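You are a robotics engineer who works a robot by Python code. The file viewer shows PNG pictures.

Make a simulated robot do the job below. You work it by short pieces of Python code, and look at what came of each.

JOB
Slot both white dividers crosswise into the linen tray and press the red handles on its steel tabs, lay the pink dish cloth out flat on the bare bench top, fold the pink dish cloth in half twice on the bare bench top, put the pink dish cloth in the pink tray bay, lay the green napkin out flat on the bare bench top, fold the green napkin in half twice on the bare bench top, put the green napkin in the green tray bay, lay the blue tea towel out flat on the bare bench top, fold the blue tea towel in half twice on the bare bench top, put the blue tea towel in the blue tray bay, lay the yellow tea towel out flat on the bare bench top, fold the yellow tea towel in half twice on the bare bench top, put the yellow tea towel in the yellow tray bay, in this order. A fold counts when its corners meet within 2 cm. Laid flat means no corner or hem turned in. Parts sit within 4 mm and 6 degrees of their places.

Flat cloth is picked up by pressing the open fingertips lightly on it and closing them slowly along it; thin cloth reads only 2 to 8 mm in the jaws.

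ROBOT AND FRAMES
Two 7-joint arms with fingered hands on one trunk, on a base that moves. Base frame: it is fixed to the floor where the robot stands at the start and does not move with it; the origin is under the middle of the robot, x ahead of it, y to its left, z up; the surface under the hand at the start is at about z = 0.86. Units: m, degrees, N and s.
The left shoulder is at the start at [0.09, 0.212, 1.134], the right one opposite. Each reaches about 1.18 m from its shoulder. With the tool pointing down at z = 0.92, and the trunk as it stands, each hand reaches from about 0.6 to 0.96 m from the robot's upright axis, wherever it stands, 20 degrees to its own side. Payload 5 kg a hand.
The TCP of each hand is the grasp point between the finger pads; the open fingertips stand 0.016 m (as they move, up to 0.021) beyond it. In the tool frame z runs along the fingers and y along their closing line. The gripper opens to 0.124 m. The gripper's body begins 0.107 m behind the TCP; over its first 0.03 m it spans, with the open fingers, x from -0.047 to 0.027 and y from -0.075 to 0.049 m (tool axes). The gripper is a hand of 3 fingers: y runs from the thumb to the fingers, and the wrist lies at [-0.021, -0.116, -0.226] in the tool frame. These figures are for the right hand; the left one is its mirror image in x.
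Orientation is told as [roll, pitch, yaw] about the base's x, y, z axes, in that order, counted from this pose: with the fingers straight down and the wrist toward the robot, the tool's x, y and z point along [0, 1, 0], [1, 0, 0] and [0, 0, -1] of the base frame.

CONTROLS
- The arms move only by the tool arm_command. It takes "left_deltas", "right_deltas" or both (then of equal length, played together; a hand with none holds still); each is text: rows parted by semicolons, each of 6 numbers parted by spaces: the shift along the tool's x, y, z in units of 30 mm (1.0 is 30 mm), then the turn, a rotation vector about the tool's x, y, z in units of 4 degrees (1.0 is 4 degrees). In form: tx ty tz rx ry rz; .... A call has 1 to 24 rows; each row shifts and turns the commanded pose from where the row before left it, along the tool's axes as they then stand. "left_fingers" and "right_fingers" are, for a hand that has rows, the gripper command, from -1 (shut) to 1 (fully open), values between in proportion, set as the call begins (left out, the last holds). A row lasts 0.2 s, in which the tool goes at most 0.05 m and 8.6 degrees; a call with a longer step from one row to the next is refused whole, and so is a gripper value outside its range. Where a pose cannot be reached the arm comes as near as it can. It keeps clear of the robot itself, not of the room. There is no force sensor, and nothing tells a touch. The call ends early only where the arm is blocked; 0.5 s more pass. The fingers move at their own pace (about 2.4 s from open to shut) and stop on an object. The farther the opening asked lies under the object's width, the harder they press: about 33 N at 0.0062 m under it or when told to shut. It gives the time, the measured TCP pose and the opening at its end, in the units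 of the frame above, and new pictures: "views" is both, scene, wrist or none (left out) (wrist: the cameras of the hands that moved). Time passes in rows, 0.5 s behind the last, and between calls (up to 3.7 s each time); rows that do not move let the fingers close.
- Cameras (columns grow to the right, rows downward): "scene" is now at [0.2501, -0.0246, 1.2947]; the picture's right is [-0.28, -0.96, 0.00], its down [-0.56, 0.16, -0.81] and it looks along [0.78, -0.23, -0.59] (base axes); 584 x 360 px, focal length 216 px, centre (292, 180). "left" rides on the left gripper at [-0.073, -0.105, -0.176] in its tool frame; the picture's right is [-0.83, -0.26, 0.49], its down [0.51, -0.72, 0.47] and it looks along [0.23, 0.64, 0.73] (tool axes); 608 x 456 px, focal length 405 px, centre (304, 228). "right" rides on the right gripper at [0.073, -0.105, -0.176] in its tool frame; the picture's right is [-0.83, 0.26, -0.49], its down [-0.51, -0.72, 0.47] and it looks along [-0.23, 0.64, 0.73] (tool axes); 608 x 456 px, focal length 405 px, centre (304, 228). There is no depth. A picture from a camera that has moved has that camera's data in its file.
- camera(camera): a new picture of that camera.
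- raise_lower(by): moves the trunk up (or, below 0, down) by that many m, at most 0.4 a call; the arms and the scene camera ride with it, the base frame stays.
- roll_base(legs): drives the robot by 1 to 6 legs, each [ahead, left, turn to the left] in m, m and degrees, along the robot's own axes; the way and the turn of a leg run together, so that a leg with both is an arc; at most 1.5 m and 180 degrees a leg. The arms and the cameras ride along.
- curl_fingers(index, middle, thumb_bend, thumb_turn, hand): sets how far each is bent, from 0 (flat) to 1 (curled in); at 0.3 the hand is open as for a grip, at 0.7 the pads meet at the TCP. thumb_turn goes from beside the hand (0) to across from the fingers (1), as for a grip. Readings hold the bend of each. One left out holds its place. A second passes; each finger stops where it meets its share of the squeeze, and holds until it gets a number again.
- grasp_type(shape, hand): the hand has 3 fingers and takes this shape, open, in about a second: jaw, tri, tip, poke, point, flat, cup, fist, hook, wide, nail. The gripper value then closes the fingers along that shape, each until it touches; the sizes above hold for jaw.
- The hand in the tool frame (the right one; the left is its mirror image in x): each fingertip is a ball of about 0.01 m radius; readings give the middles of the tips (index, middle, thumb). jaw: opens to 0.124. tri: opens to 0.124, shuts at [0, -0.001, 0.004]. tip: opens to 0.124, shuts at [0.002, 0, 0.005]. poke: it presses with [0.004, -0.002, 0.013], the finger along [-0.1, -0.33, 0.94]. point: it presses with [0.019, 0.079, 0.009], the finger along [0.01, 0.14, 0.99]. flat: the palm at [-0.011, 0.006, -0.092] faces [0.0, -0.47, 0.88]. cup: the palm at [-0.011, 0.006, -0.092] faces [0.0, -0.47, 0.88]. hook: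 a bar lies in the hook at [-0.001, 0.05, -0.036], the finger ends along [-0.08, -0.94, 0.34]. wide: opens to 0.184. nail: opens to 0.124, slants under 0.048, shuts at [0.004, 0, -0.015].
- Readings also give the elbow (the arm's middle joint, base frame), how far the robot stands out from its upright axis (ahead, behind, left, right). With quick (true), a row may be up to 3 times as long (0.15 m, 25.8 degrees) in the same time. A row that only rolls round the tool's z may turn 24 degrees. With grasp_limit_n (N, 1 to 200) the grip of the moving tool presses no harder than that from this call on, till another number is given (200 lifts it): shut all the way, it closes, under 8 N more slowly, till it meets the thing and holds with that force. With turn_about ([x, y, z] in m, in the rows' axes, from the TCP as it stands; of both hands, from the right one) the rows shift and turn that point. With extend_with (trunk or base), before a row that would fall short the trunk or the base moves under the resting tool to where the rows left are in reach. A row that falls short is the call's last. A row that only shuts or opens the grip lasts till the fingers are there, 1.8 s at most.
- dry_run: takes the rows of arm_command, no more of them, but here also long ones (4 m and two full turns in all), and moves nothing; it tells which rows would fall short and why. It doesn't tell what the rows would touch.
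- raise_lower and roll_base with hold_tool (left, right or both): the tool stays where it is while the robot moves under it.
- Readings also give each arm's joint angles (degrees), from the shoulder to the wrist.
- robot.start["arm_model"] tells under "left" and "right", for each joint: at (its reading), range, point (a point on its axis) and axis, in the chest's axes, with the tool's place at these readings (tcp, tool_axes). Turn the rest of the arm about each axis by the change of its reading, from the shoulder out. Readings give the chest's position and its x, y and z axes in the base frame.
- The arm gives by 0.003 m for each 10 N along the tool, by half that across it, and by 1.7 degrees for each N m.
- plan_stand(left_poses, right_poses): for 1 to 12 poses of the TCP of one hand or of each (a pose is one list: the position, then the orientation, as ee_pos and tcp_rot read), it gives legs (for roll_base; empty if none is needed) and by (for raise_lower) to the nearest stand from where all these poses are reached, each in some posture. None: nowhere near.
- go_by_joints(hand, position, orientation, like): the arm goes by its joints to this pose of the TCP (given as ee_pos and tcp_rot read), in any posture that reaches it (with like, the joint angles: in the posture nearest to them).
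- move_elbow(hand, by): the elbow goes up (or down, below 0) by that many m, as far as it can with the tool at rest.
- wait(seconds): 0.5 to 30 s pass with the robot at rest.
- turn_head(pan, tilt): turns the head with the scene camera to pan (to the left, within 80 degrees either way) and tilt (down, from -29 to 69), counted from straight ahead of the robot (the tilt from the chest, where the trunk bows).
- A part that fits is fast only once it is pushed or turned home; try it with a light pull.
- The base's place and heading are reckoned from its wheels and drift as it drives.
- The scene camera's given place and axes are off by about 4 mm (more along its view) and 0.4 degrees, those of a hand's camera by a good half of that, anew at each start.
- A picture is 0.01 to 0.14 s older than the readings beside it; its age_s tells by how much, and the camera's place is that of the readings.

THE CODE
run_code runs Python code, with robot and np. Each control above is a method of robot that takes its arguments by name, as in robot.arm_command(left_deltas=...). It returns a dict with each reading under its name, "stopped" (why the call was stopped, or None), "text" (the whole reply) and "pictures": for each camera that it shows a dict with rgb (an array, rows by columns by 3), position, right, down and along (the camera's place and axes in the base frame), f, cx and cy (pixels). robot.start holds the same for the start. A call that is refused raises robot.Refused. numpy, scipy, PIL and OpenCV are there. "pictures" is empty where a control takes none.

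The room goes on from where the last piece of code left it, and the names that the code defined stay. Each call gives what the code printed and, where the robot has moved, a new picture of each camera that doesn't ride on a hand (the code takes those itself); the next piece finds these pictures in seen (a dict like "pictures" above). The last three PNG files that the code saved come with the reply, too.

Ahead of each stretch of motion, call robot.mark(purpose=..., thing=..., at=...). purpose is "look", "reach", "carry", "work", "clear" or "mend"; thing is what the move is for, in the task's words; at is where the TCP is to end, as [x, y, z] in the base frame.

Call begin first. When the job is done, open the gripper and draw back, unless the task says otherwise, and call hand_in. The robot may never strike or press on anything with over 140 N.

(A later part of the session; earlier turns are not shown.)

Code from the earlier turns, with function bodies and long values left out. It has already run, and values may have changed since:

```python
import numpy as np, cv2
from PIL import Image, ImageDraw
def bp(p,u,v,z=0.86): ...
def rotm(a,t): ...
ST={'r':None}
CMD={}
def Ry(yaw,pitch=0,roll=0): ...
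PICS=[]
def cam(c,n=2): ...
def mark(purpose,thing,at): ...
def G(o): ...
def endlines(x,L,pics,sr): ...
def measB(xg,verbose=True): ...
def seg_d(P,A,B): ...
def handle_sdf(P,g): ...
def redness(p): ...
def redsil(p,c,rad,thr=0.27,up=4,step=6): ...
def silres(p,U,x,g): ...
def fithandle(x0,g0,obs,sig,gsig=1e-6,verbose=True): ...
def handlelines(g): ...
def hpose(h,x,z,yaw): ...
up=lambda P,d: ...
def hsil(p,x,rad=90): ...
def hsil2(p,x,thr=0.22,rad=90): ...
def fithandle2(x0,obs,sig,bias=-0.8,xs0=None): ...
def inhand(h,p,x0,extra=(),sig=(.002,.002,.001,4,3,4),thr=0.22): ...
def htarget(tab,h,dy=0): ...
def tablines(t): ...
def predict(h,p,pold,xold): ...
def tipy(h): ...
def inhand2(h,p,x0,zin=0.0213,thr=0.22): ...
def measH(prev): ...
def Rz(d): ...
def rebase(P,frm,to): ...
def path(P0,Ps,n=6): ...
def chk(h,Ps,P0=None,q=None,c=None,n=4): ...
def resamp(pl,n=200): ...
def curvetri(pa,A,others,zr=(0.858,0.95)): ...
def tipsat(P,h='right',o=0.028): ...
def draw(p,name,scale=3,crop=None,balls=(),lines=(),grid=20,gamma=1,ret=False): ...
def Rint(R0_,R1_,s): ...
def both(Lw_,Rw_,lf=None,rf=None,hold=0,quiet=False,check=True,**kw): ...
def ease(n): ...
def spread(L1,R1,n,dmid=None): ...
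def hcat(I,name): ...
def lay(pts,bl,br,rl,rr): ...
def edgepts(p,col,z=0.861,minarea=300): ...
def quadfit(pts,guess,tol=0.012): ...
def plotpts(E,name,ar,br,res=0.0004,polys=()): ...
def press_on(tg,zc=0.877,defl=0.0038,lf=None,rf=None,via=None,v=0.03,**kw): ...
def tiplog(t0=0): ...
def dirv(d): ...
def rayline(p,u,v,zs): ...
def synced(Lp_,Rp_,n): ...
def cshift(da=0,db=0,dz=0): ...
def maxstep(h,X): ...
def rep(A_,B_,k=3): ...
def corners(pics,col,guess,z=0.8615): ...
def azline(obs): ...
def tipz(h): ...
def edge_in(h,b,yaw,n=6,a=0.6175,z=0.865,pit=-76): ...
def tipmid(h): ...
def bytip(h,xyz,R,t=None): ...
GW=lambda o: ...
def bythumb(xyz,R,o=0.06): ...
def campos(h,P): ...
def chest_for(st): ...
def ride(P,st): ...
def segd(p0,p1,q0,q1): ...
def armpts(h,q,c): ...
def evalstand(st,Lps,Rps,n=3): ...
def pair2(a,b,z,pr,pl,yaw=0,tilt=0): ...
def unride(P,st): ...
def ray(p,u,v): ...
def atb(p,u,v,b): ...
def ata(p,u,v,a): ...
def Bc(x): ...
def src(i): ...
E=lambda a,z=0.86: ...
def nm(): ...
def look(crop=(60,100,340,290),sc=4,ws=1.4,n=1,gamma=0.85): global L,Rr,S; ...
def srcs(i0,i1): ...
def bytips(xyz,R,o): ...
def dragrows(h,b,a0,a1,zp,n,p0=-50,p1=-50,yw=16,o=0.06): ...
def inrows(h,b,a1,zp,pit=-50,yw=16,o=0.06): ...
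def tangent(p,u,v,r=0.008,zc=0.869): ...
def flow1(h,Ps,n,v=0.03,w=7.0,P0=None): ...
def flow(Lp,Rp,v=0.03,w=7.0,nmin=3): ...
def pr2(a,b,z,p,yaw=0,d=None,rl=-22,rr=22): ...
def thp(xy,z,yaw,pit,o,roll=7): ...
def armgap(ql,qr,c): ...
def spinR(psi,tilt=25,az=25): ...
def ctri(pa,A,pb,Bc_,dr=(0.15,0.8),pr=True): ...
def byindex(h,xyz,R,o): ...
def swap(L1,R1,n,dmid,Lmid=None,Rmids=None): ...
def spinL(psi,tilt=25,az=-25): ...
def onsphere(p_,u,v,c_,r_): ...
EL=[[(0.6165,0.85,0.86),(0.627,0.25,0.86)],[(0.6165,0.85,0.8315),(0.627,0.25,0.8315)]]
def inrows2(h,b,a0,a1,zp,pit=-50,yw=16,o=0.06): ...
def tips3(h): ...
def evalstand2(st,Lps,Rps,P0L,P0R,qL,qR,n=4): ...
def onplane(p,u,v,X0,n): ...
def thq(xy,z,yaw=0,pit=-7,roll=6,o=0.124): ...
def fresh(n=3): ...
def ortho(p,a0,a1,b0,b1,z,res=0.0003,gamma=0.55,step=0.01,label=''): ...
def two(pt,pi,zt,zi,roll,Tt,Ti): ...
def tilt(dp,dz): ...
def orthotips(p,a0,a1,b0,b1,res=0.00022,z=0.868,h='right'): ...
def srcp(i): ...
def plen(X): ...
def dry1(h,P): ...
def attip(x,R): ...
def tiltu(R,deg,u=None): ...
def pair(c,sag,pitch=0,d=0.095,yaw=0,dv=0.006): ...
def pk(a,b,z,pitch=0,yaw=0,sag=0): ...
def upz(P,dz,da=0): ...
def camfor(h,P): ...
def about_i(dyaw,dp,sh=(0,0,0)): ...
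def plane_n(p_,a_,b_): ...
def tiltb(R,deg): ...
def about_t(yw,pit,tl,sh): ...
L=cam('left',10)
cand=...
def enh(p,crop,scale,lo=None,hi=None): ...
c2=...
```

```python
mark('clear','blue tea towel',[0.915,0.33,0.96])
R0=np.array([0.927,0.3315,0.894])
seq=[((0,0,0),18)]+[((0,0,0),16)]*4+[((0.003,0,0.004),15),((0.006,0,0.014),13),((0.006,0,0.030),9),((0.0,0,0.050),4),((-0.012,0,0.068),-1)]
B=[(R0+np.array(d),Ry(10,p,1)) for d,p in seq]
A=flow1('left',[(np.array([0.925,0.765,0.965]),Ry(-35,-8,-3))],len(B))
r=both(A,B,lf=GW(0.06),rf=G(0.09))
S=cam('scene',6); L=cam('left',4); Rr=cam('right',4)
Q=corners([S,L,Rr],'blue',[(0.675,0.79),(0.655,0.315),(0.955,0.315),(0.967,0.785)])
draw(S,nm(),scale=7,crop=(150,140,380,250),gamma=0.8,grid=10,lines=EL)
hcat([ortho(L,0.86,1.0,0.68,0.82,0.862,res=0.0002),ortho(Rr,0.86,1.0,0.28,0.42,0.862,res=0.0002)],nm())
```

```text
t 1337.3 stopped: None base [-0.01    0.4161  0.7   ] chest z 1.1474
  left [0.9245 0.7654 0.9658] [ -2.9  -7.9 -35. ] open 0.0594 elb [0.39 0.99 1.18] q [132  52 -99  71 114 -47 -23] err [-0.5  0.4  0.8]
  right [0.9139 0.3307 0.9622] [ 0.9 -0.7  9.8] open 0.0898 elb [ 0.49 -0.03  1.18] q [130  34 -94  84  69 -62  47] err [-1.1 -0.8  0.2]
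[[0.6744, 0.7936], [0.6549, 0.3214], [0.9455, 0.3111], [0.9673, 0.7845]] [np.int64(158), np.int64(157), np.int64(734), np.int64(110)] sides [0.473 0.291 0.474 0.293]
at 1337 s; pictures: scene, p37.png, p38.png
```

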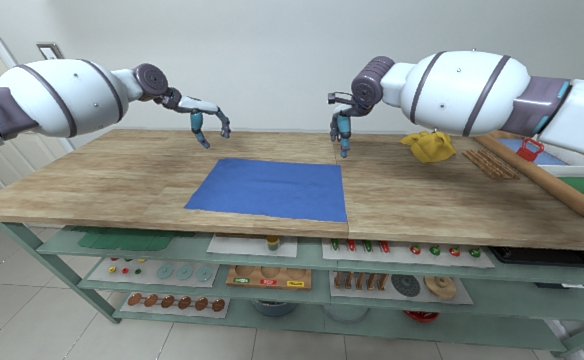

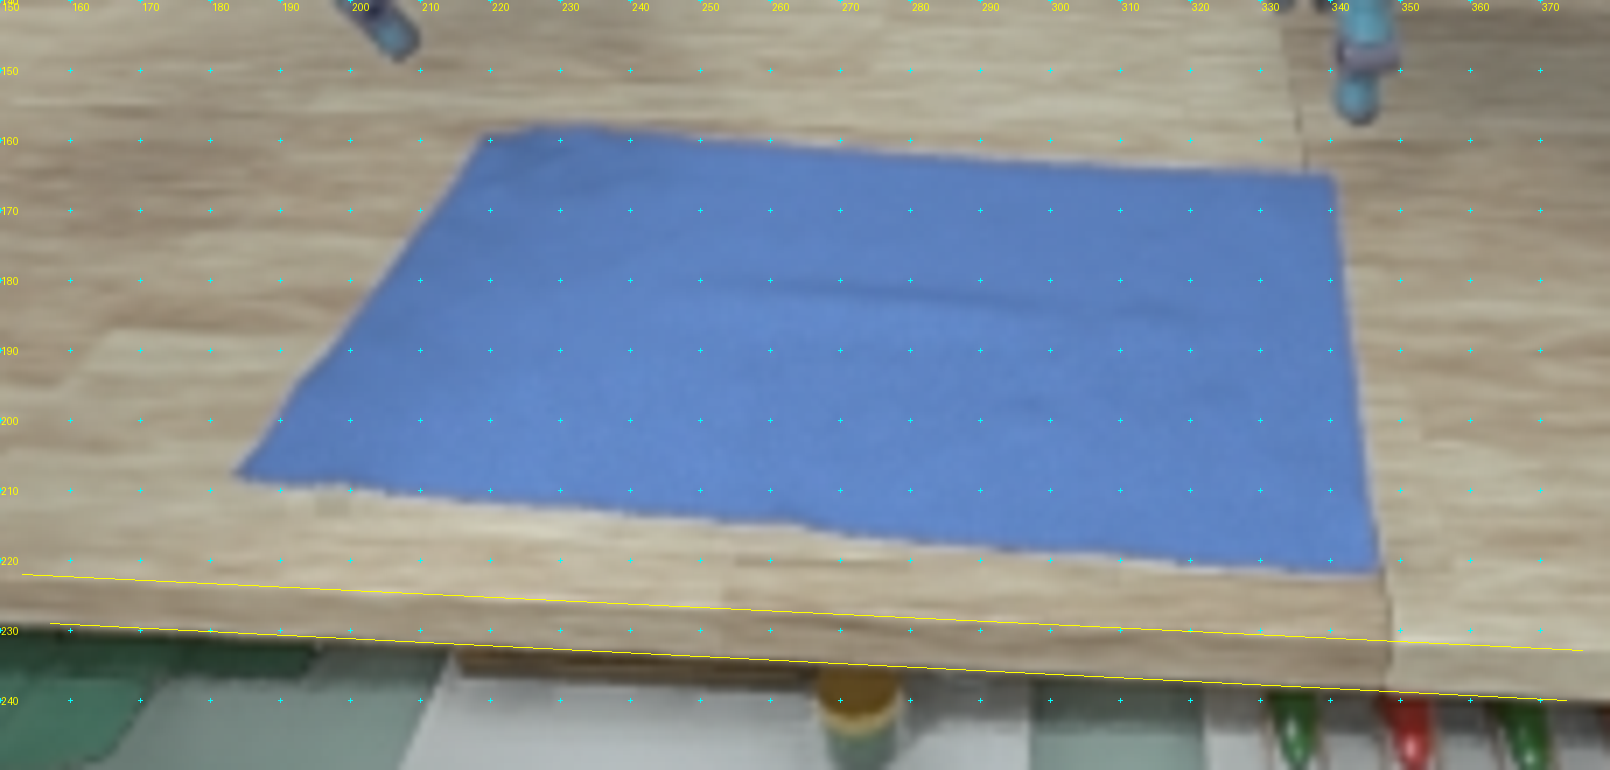

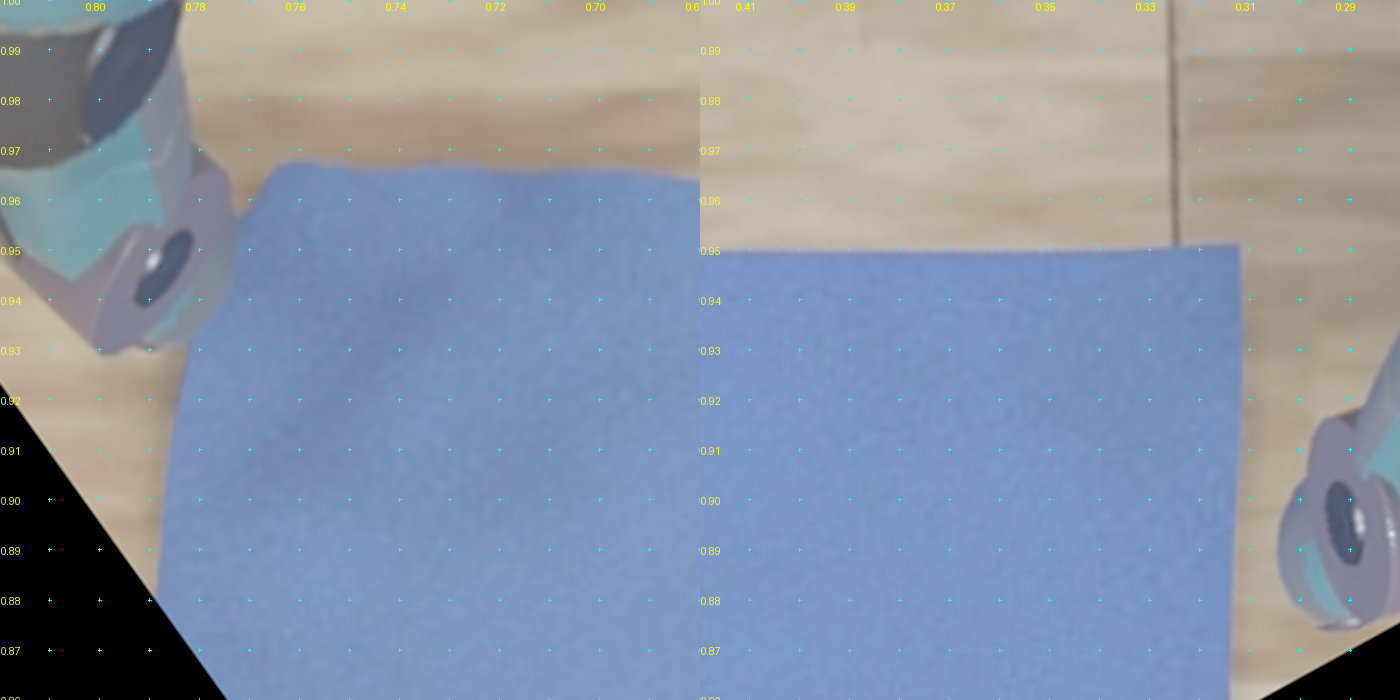

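```python
o=0.06; bl,br=0.760,0.354
RL_,RR_=Ry(-16,-50),Ry(16,-50)
Lp=[(np.array([0.77,0.765,0.975]),Ry(-22,-22)),bytips([0.664,bl,0.962],Ry(-16,-42),o),bytips([0.640,bl,0.886],RL_,o)]
Rp=[(np.array([0.78,0.345,0.975]),Ry(13,-20)),bytips([0.670,br,0.962],Ry(16,-42),o),bytips([0.647,br,0.886],RR_,o)]
A,B=synced(Lp,Rp,14)
mark('reach','blue tea towel',Rp[-1][0])
r=both(A,B,lf=GW(o),rf=G(o),quiet=True)
if r is not None:
    A=inrows2('left',bl,0.640,0.701,0.8675)+dragrows('left',bl,0.701,0.6245,0.8672,10,-50,-55)
    B=inrows2('right',br,0.647,0.689,0.8675)+dragrows('right',br,0.689,0.638,0.8672,10,-50,-55)
    mark('work','blue tea towel',B[-1][0])
    r=both(A,B)
    for h in ('left','right'): print(h,np.round(tipz(h),4).tolist())
    look(crop=(140,140,400,280),sc=5.5,n=2)
    Q=corners([S],'blue',[(0.598,0.794),(0.604,0.321),(0.90,0.32),(0.89,0.795)])
```

```text
t 1344.9 stopped: None base [-0.01    0.4161  0.7   ] chest z 1.1459
  left [0.5998 0.7666 0.8404] [  0.2 -55.1 -15.8] open 0.0591 elb [0.09 1.11 1.11] q [ 114   91 -122  131  -71  -44  139] err [ 0.7 -0.7  3. ]
  right [0.6133 0.3464 0.8401] [ -0.2 -55.5  16. ] open 0.061 elb [ 0.34 -0.17  0.99] q [  96   56 -106  138  -46  -74  104] err [ 0.7 -0.3  2.7]
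left [[0.6237, 0.751, 0.8692], [0.6297, 0.7749, 0.8697], [0.5806, 0.7716, 0.8058]]
right [[0.6369, 0.3625, 0.8704], [0.643, 0.3399, 0.8704], [0.5947, 0.3411, 0.8037]]
[[0.5973, 0.7894], [0.6104, 0.3211], [0.8996, 0.323], [0.8994, 0.7993]] [np.int64(64), np.int64(39), np.int64(123), np.int64(45)] sides [0.469 0.289 0.476 0.302]
at 1345 s; pictures: scene, p39.png, p0.png
```

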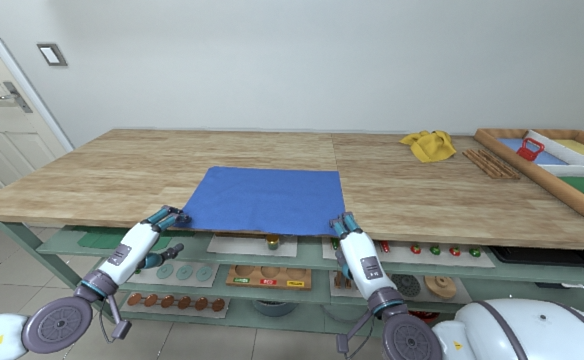

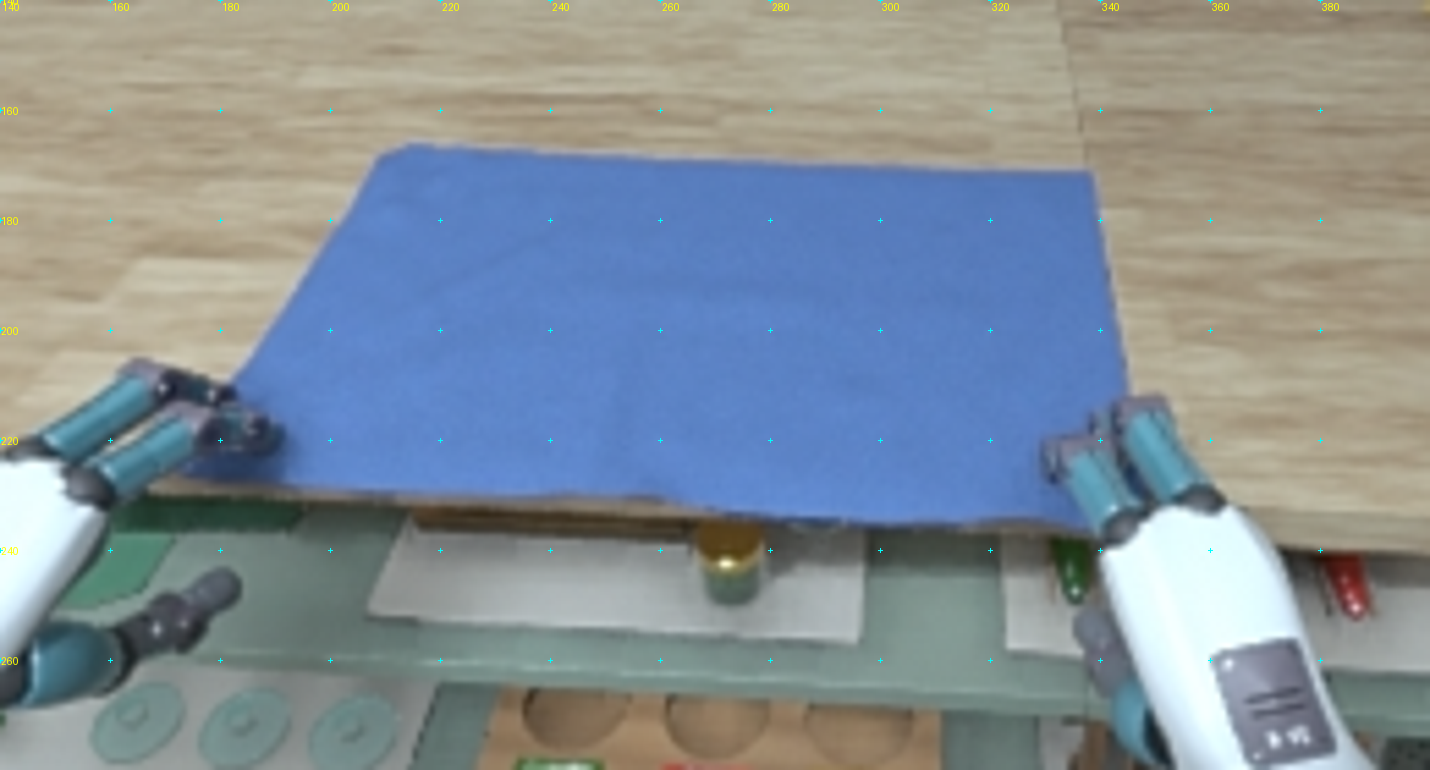

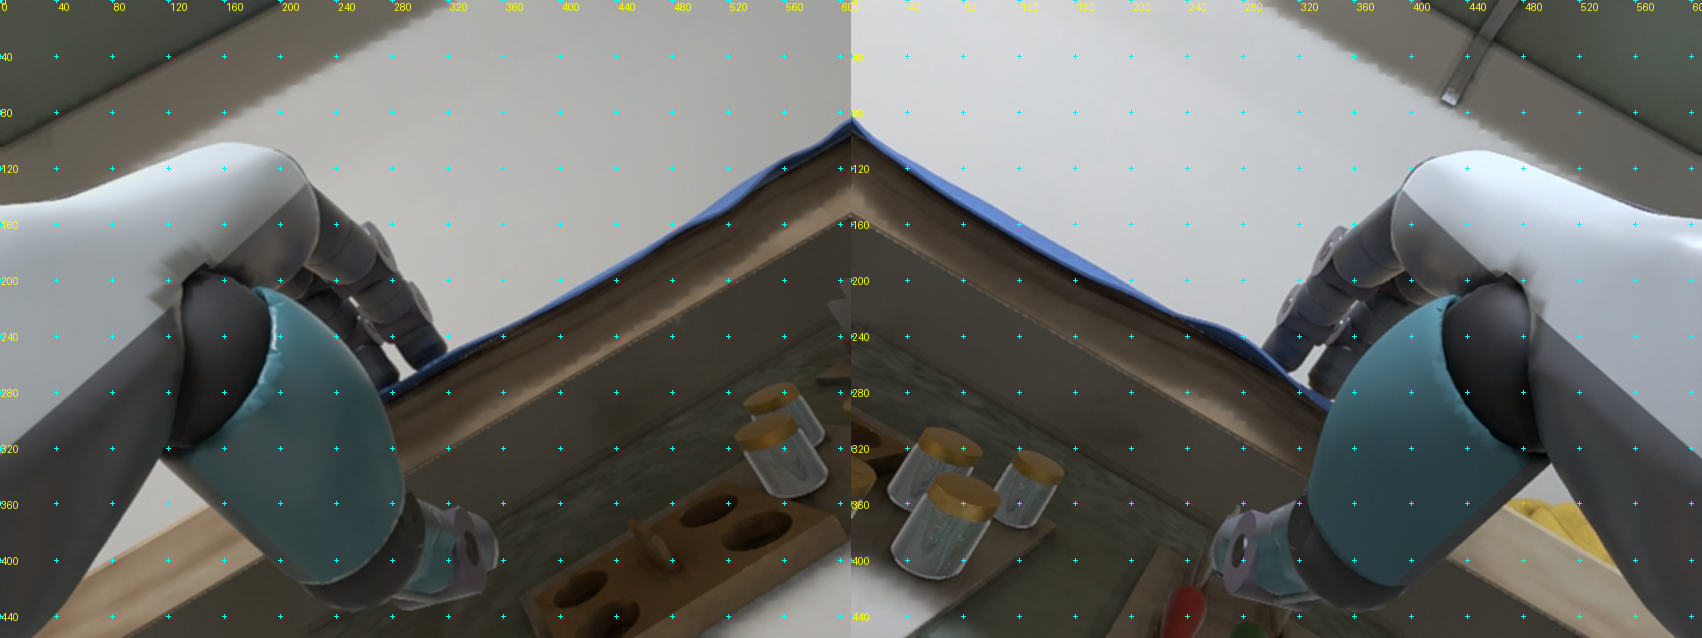

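```python
print(np.round(bp(S,172,227,0.862),4),[np.round(bp(S,u,v,0.862),4).tolist() for u,v in [(200,228.8),(240,229.8),(300,235),(335,236)]])
A=[bytips([a,bl,0.8672],Ry(-16,-55),o) for a in (0.621,0.6175,0.617)]; B=[bytips([a,br,0.8672],Ry(16,-55),o) for a in (0.635,0.6315,0.631)]
mark('work','blue tea towel',B[-1][0])
RL5,RR5=Ry(-16,-65),Ry(16,-65); RLs,RRs=Ry(-16,-55),Ry(16,-55)
seqL=[(0.577,0.809,0.1),(0.586,0.816,0.45),(0.595,0.822,0.8),(0.601,0.826,1),(0.602,0.827,1)]
seqR=[(0.590,0.809,0.1),(0.597,0.816,0.45),(0.605,0.821,0.8),(0.610,0.824,1),(0.611,0.825,1)]
A+=[bythumb([a,0.7735,z],Rint(RLs,RL5,f),0.06) for a,z,f in seqL]
B+=[bythumb([a,0.3415,z],Rint(RRs,RR5,f),0.06) for a,z,f in seqR]
r=both(A,B)
for h in ('left','right'): print(h,np.round(tipz(h),4).tolist())
look(crop=(140,140,400,280),sc=5.5,n=2)
Q=corners([S],'blue',[(0.598,0.794),(0.604,0.321),(0.895,0.32),(0.89,0.795)])
```

```text
[0.6005 0.7858 0.862 ] [[0.6005, 0.7085, 0.862], [0.6057, 0.6023, 0.862], [0.6012, 0.445, 0.862], [0.6052, 0.3567, 0.862]]
t 1346.9 stopped: None base [-0.01    0.4161  0.7   ] chest z 1.1451
  left [0.6162 0.7696 0.8672] [ -0.2 -65.  -15.7] open 0.0591 elb [0.11 1.11 1.11] q [ 113   88 -122  128  -80  -54  146] err [0.2 0.1 1.8]
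  right [0.6247 0.3435 0.8624] [ -0.1 -65.   16. ] open 0.0592 elb [ 0.34 -0.16  0.98] q [  96   56 -106  135  -57  -75  108] err [-0.4 -2.  -1. ]
left [[0.6342, 0.7563, 0.8999], [0.6409, 0.7794, 0.9006], [0.603, 0.7729, 0.8297]]
right [[0.642, 0.3581, 0.8951], [0.6499, 0.3343, 0.8949], [0.612, 0.3398, 0.8233]]
[[0.598, 0.7907], [0.604, 0.3201], [0.8922, 0.3236], [0.893, 0.8001]] [np.int64(0), np.int64(34), np.int64(124), np.int64(52)] sides [0.471 0.288 0.476 0.295]
at 1347 s; pictures: scene, p1.png, p2.png
```

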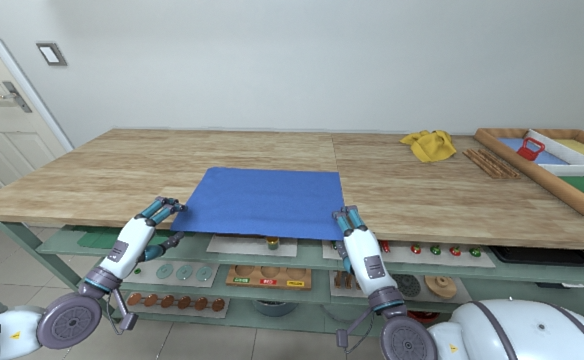

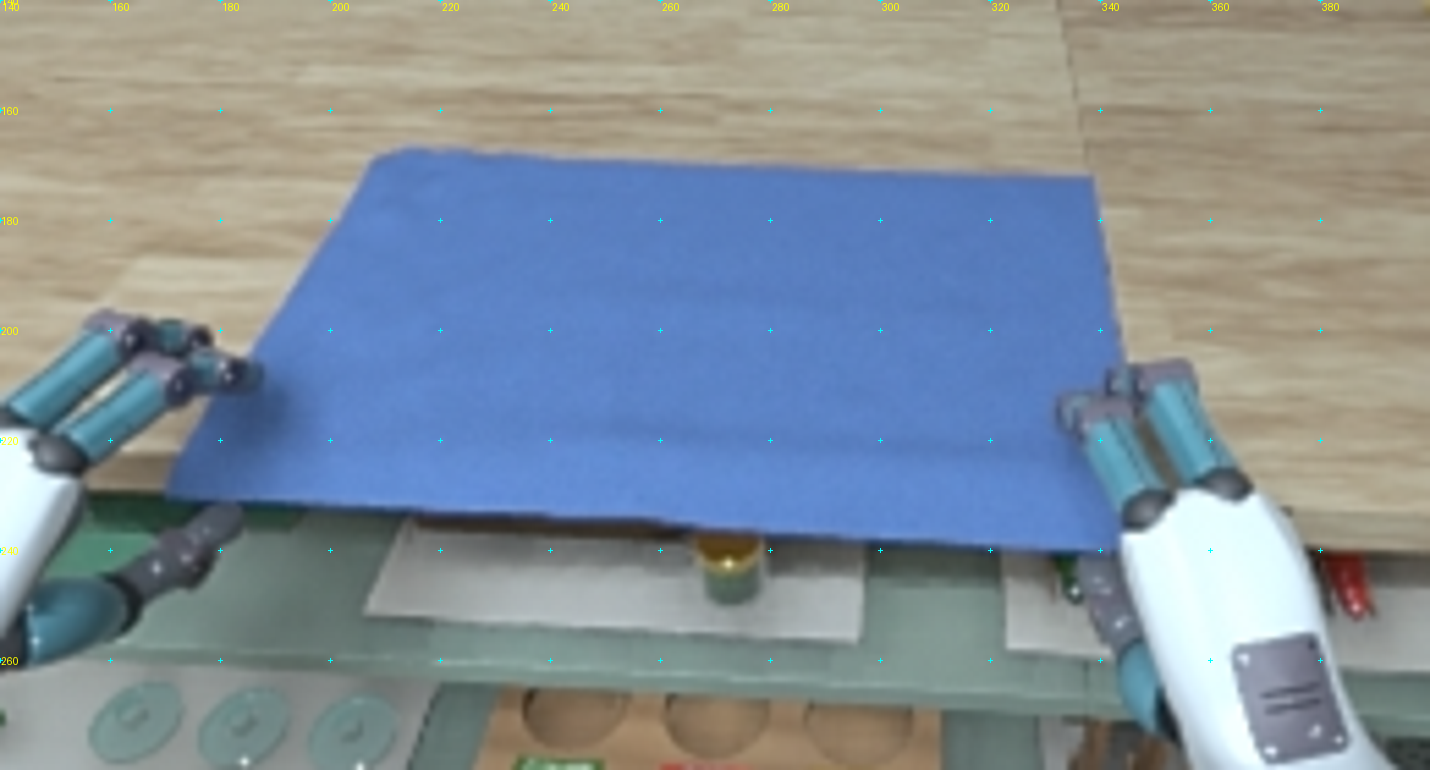

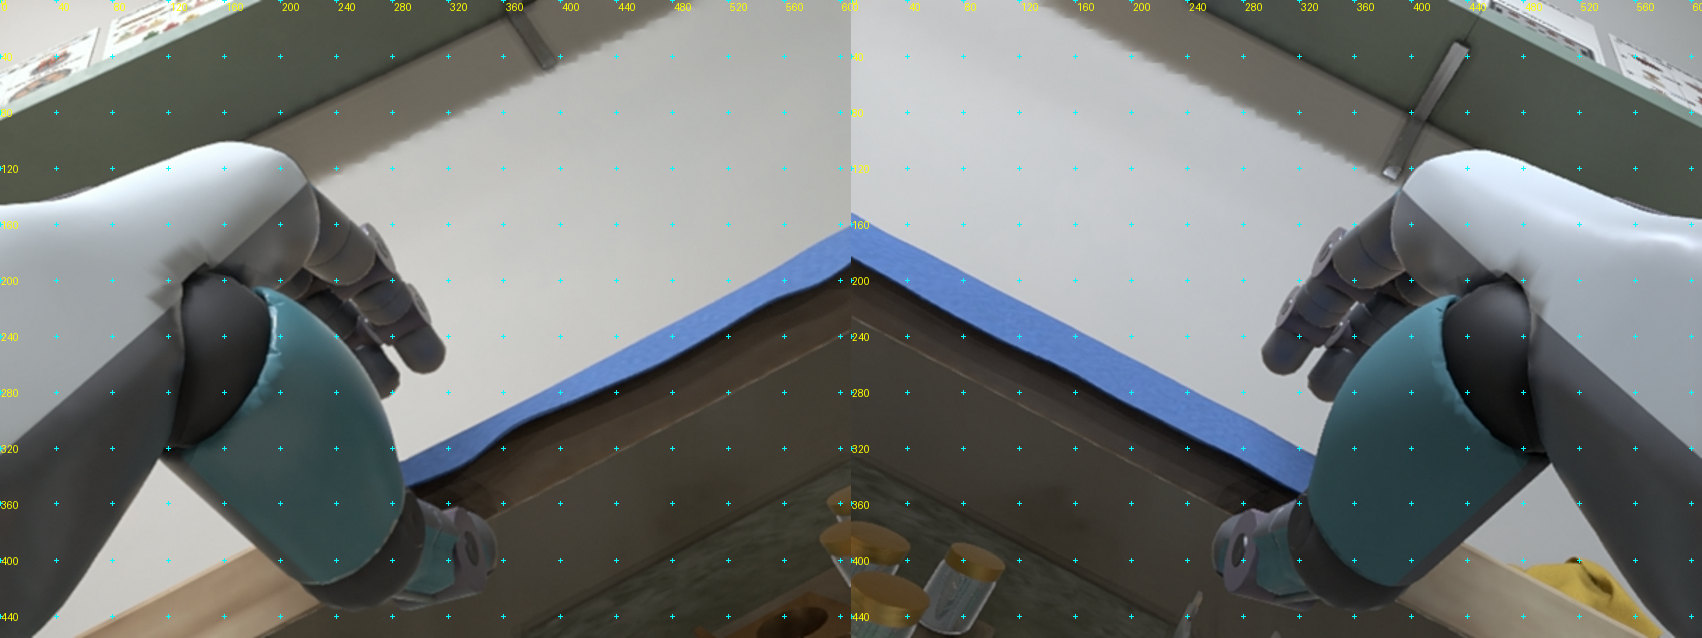

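```python
print('NL',np.round(bp(S,170.3,230.5,0.855),4))
L0,R0=CMD['left'],CMD['right']
sq=[(-0.001,0),(-0.002,0),(-0.004,0),(-0.006,0),(-0.007,0.001),(-0.008,0.002),(-0.008,0.003),(-0.008,0.004),(-0.008,0.005)]
A=[(L0[0]+[da,-0.002,dz-0.001],L0[1]) for da,dz in sq]
B=[(R0[0]+[da,0.001,dz],R0[1]) for da,dz in sq]
r=both(A,B,lf=-1,rf=-1,grasp_limit_n=12,quiet=True)
for h in ('left','right'): print(h,np.round(tipz(h),4).tolist(),ST['r'][h+'_bend'])
Sa=cam('scene',2); La=cam('left',1); Ra=cam('right',1)
hcat([draw(La,None,scale=4,crop=(260,240,460,380),grid=20,gamma=0.6,ret=True),draw(Ra,None,scale=4,crop=(160,240,360,380),grid=20,gamma=0.6,ret=True)],nm())
draw(Sa,nm(),scale=5.5,crop=(140,150,400,260),grid=20,gamma=0.8)
BF=corners([Sa],'blue',[(0.598,0.790),(0.604,0.321),(0.892,0.323),(0.893,0.80)])
```

```text
NL [0.5937 0.7882 0.855 ]
left [[0.6148, 0.7562, 0.8782], [0.6197, 0.7786, 0.8755], [0.6063, 0.7671, 0.8569]] [0.69, 0.7, 0.69, 1.0]
right [[0.622, 0.3586, 0.8707], [0.6292, 0.3345, 0.8726], [0.6144, 0.3466, 0.8531]] [0.69, 0.7, 0.69, 1.0]
[[0.598, 0.7905], [0.604, 0.3199], [0.8922, 0.3233], [0.8932, 0.7998]] [np.int64(0), np.int64(43), np.int64(124), np.int64(46)] sides [0.471 0.288 0.477 0.295]
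at 1350 s; pictures: scene, p3.png, p4.png
```

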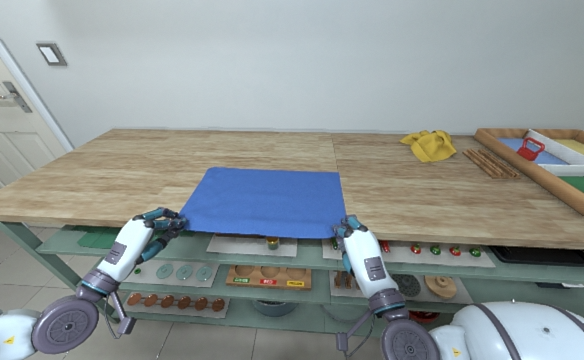

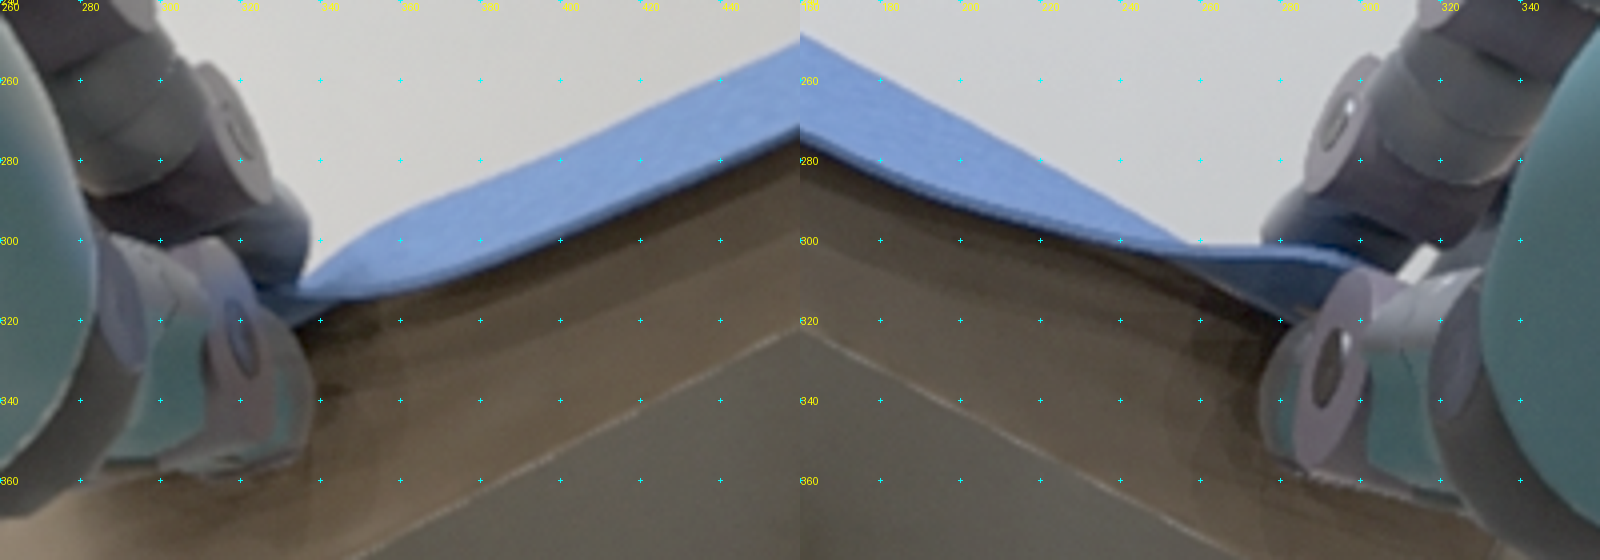

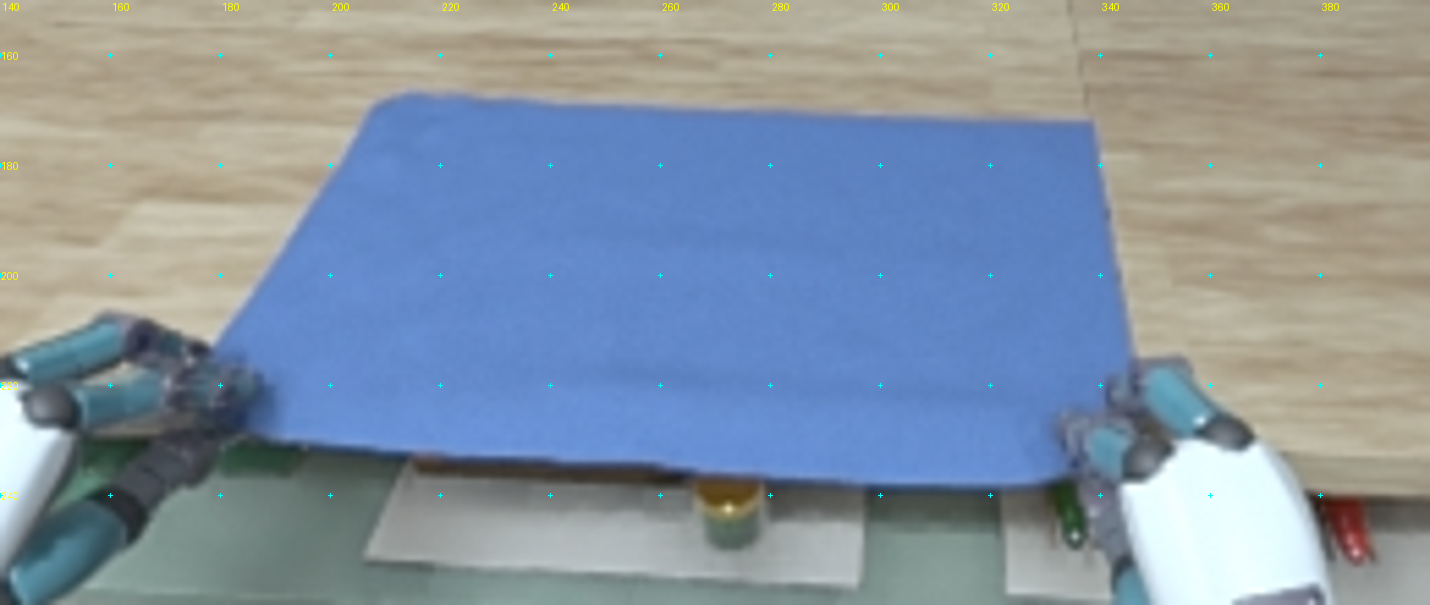

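```python
mark('work','blue tea towel',[0.875,0.345,0.899])
pts=[(0.613,0.897),(0.657,0.937),(0.732,0.965),(0.798,0.942),(0.841,0.904)]
pit=[-60,-42,-16,6,21]; fr=[0.1,0.3,0.6,0.85,1]
bL0,bR0=CMD['left'][0][1],CMD['right'][0][1]; print(bL0,bR0)
Lp=[(np.array([a,bL0+(0.762-bL0)*f,z]),Ry(-16+6*f,p,-9*f)) for (a,z),p,f in zip(pts,pit,fr)]
Rp=[(np.array([a+0.008+0.007*f,bR0+(0.345-bR0)*f,z]),Ry(16-6*f,p,9*f)) for (a,z),p,f in zip(pts,pit,fr)]
A,B=synced(Lp,Rp,18)
r=both(A,B,lf=-1,rf=-1,grasp_limit_n=12)
S=cam('scene',4); L=cam('left',4); Rr=cam('right',4)
draw(S,nm(),scale=7,crop=(170,130,370,215),grid=10,gamma=0.75)
hcat([draw(L,None,scale=3,crop=(260,180,560,456),grid=20,gamma=0.6,ret=True),draw(Rr,None,scale=3,crop=(60,180,360,456),grid=20,gamma=0.6,ret=True)],nm())
hcat([ortho(L,0.78,0.92,0.68,0.82,0.863,res=0.0002),ortho(Rr,0.78,0.92,0.29,0.43,0.863,res=0.0002)],nm())
```

```text
0.7674733722582919 0.3465266277417081
t 1355.1 stopped: None base [-0.01    0.4161  0.7   ] chest z 1.1456
  left [0.8402 0.762  0.9017] [ -8.7  20.9 -10.1] open 0.0 elb [0.4  0.98 1.16] q [128  50 -95  76  96 -71  19] err [-0.8  0.  -2.3]
  right [0.8565 0.3458 0.9045] [ 9.  20.8 10. ] open 0.0 elb [ 0.51 -0.01  1.17] q [129  32 -97  78  92 -69  41] err [0.5 0.8 0.5]
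at 1359 s; pictures: scene, p5.png, p6.png, p7.png
```

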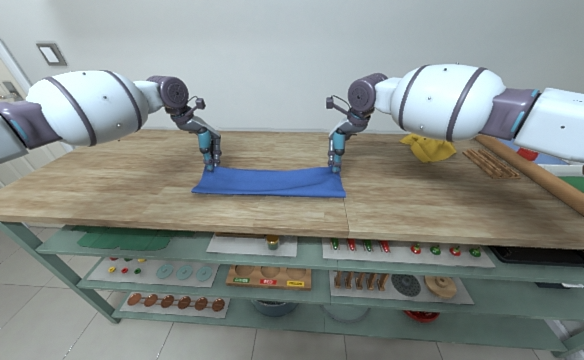

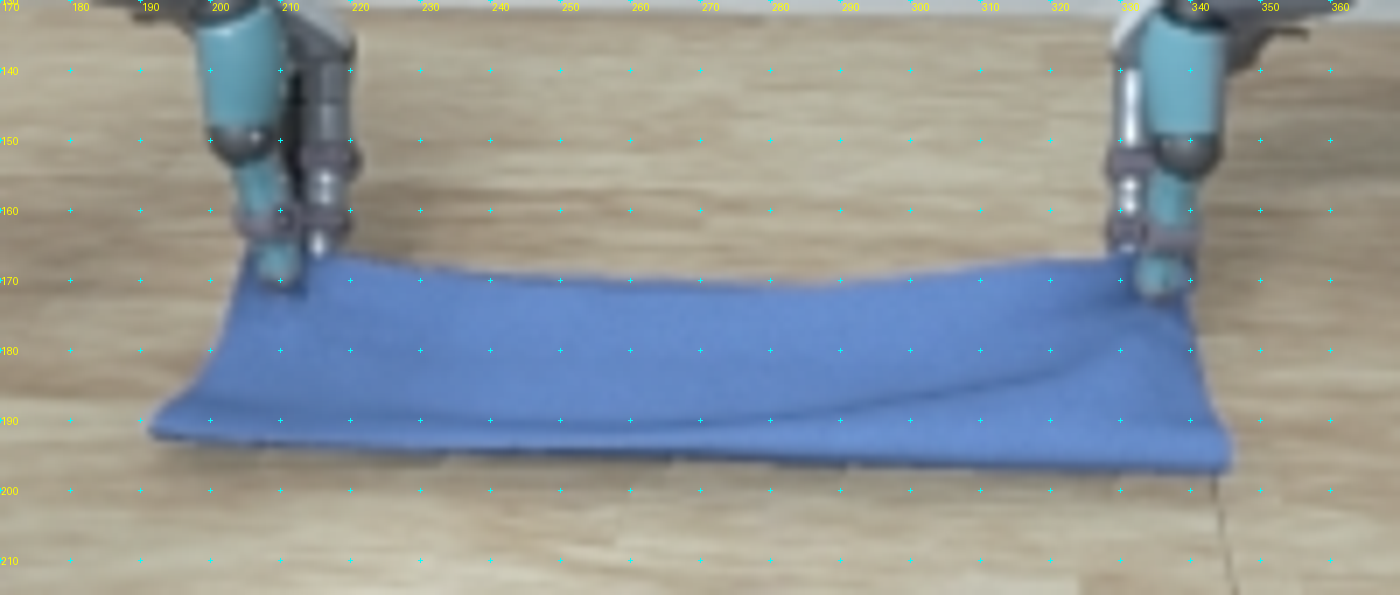

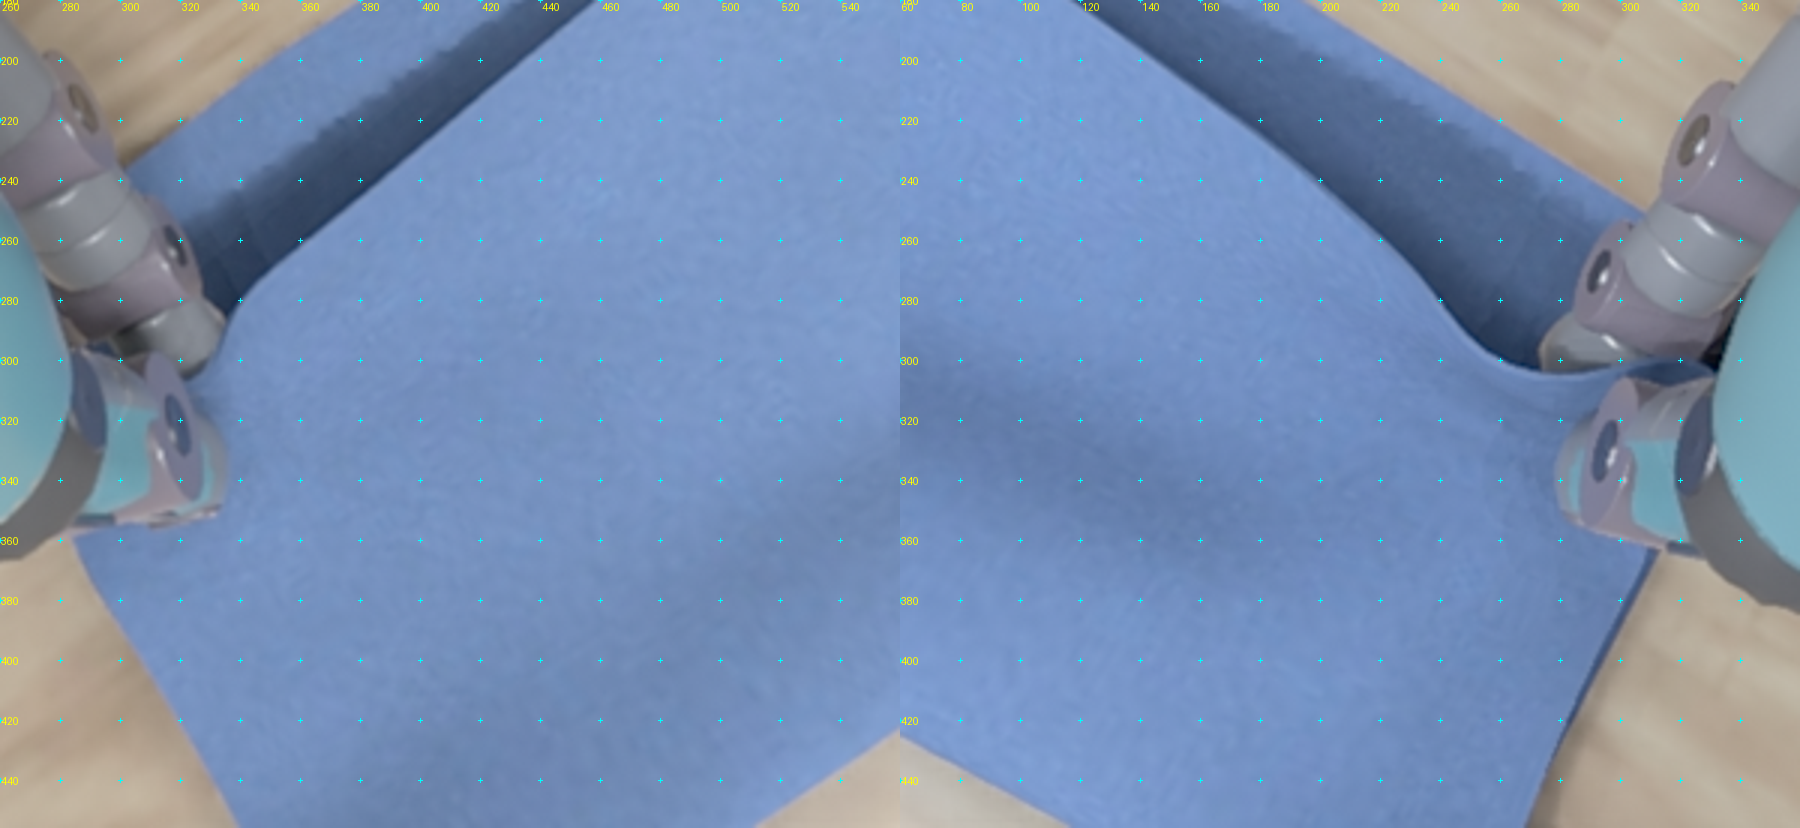

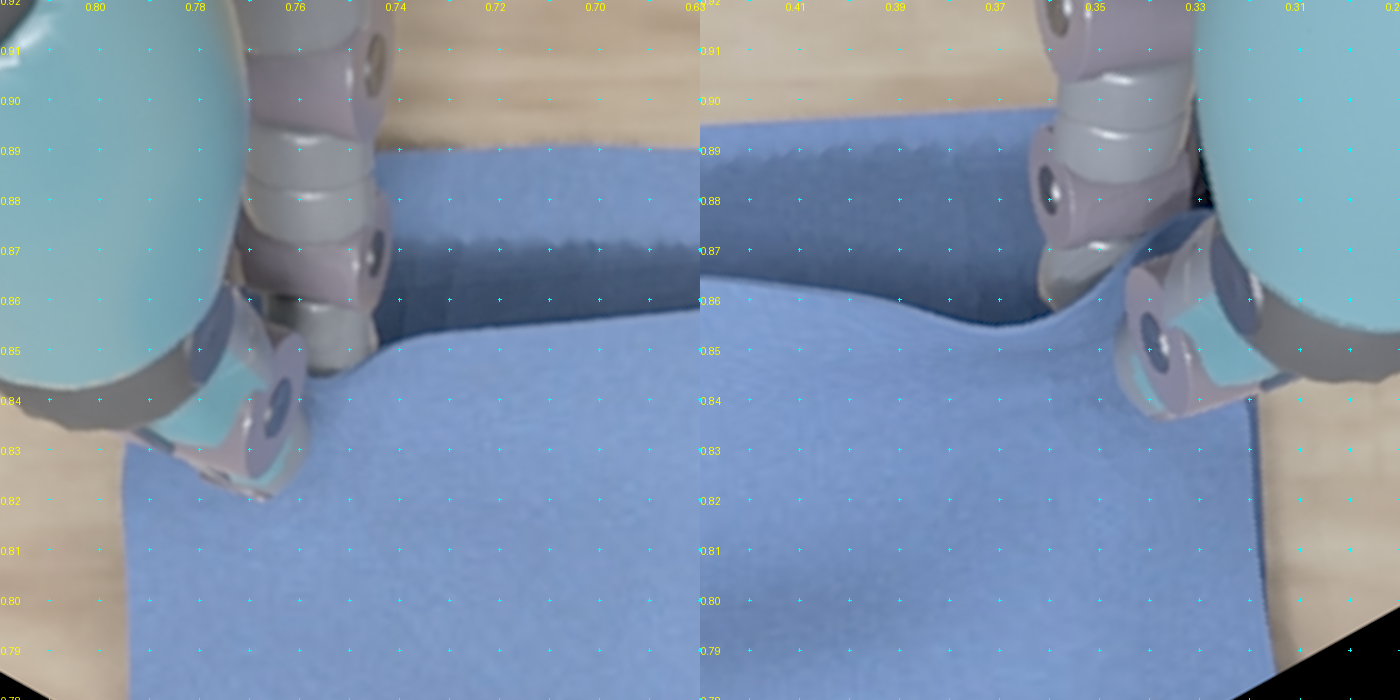

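```python
print([k for k in ST['r'].keys()][:40])
def tcp_of(st,h):
    for k in st:
        if k.startswith(h) and 'ee_pos' in k: 
            v=np.array(st[k]); return rotm(np.array([0,0,1.]),np.radians(15))@v
idx=[i for i,p in enumerate(PICS) if p.get('state') and p['cam']=='scene' and tcp_of(p['state'],'left') is not None and np.linalg.norm(tcp_of(p['state'],'left')-np.array([0.853,0.766,0.903]))<0.012]
print(idx,np.round(tcp_of(ST['r'],'left'),3))
So=PICS[idx[-1]]; print(np.round(So['position'],4),np.round(S['position'],4),np.round(tcp_of(So['state'],'left'),4),np.round(tcp_of(So['state'],'right'),4))
print('old',[tangent(So,u,v,0.008,0.869).tolist() for u,v in [(195,191.9),(220,193.8),(325,196.4),(345,197.5)]])
print('new',[tangent(S,u,v,0.008,0.869).tolist() for u,v in [(193,192.6),(220,194.3),(325,197.0),(344,197.5)]])
print('new hand cams',[tangent(L,u,v,0.008,0.869).tolist() for u,v in [(511,455),(559,423)]],[tangent(Rr,u,v,0.008,0.869).tolist() for u,v in [(60,425),(116,455)]])
Lo=[p for p in PICS[idx[0]-3:idx[0]+4] if p['cam']=='left'][-1]; Ro=[p for p in PICS[idx[0]-3:idx[0]+4] if p['cam']=='right'][-1]
print('old hand cams',[tangent(Lo,u,v,0.008,0.869).tolist() for u,v in [(490,455),(559,413)]],[tangent(Ro,u,v,0.008,0.869).tolist() for u,v in [(60,433),(96,455)]])
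hcat([ortho(Lo,0.78,0.92,0.68,0.82,0.863,res=0.0002),ortho(Ro,0.78,0.92,0.29,0.43,0.863,res=0.0002)],nm())
Sa_=cam('scene',1)
print('chamfer',[np.round(bp(Sa,u,v,z),4).tolist() for u,v,z in [(207.3,169.7,0.866),(213.5,166.7,0.864)]])
```

```text
['stopped', 'text', 'clock', 'left_ee_pos', 'left_tcp_rot', 'left_opening', 'left_shape', 'left_bend', 'left_fingertips', 'left_joint angles', 'left_elbow', 'right_ee_pos', 'right_tcp_rot', 'right_opening', 'right_shape', 'right_bend', 'right_fingertips', 'right_joint angles', 'right_elbow', "left joints allow a turn about the tool's z of", "right joints allow a turn about the tool's z of", 'trunk travel left (down, up)', 'robot x, y, heading', 'stands out', 'chest position', 'chest axes', 'head pan, tilt', 'pictures']
[747, 750] [0.84  0.762 0.902]
[0.2402 0.4299 1.2959] [0.2399 0.4297 1.2979] [0.8533 0.766  0.9029] [0.8636 0.3346 0.9036]
old [[0.746, 0.7829], [0.7421, 0.6998], [0.7516, 0.3717], [0.7504, 0.3111]]
new [[0.7397, 0.7942], [0.7382, 0.7051], [0.7507, 0.3768], [0.7529, 0.3189]]
new hand cams [[0.7315, 0.7178], [0.7319, 0.69]] [[0.7463, 0.417], [0.7484, 0.3855]]
old hand cams [[0.7478, 0.7288], [0.747, 0.6892]] [[0.7494, 0.4038], [0.7498, 0.383]]
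chamfer [[0.8698, 0.7993, 0.866], [0.8943, 0.786, 0.864]]
at 1359 s; pictures: p8.png
```

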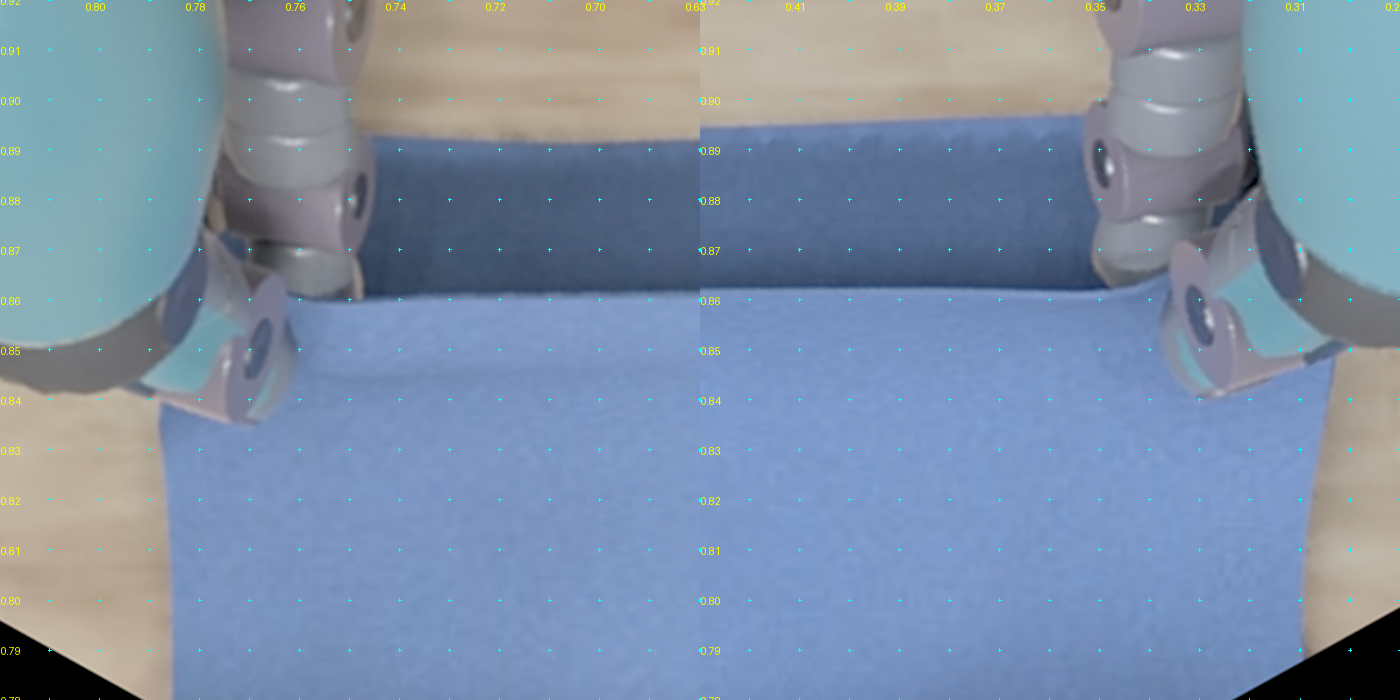

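```python
A=[(np.array([a,b,z]),Ry(-10,21,-9)) for a,b,z in [(0.847,0.7595,0.902),(0.855,0.756,0.900),(0.859,0.754,0.899)]]
B=[(np.array([a,b,z]),Ry(10,21,9)) for a,b,z in [(0.864,0.342,0.902),(0.874,0.337,0.900),(0.879,0.335,0.899)]]
r=both(A,B,quiet=True)
mark('clear','blue tea towel',[0.879,0.335,0.955])
L0,R0=CMD['left'],CMD['right']
seq=[((0,0,0),20),((0,0,0),19),((0,0,0),17),((0,0,0.001),15),((0,0,0.001),14),((0.002,0,0.004),13),((0.004,0,0.014),11),((0.004,0,0.032),8),((0.0,0,0.055),4)]
r=both([(L0[0]+np.array(d),Ry(-10,p,-p*0.45)) for d,p in seq],[(R0[0]+np.array(d),Ry(10,p,p*0.45)) for d,p in seq],lf=GW(0.09),rf=G(0.09))
S=cam('scene',4); L=cam('left',5); Rr=cam('right',5)
draw(S,nm(),scale=7,crop=(170,130,370,215),grid=10,gamma=0.75)
hcat([ortho(L,0.78,0.92,0.68,0.82,0.865,res=0.0002),ortho(Rr,0.78,0.92,0.29,0.43,0.865,res=0.0002)],nm())
Q1=corners([S,L,Rr],'blue',[(0.75,0.794),(0.76,0.319),(0.898,0.32),(0.89,0.797)],z=0.864)
```

```text
t 1363.9 stopped: None base [-0.0099  0.4161  0.7   ] chest z 1.1446
  left [0.8568 0.7532 0.9559] [ -1.9   3.8 -10.1] open 0.0896 elb [0.37 1.01 1.17] q [132  55 -95  88  82 -60  26] err [-2.2 -0.8  1.9]
  right [0.8783 0.3332 0.9564] [ 2.1  4.  10.1] open 0.0892 elb [ 0.49 -0.04  1.2 ] q [134  36 -99  88  76 -62  49] err [-0.7 -1.8  2.4]
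[[0.7416, 0.7826], [0.761, 0.3035], [0.9059, 0.3139], [0.8871, 0.7854]] [np.int64(156), np.int64(113), np.int64(680), np.int64(71)] sides [0.48  0.145 0.472 0.145]
at 1364 s; pictures: scene, p9.png, p10.png
```

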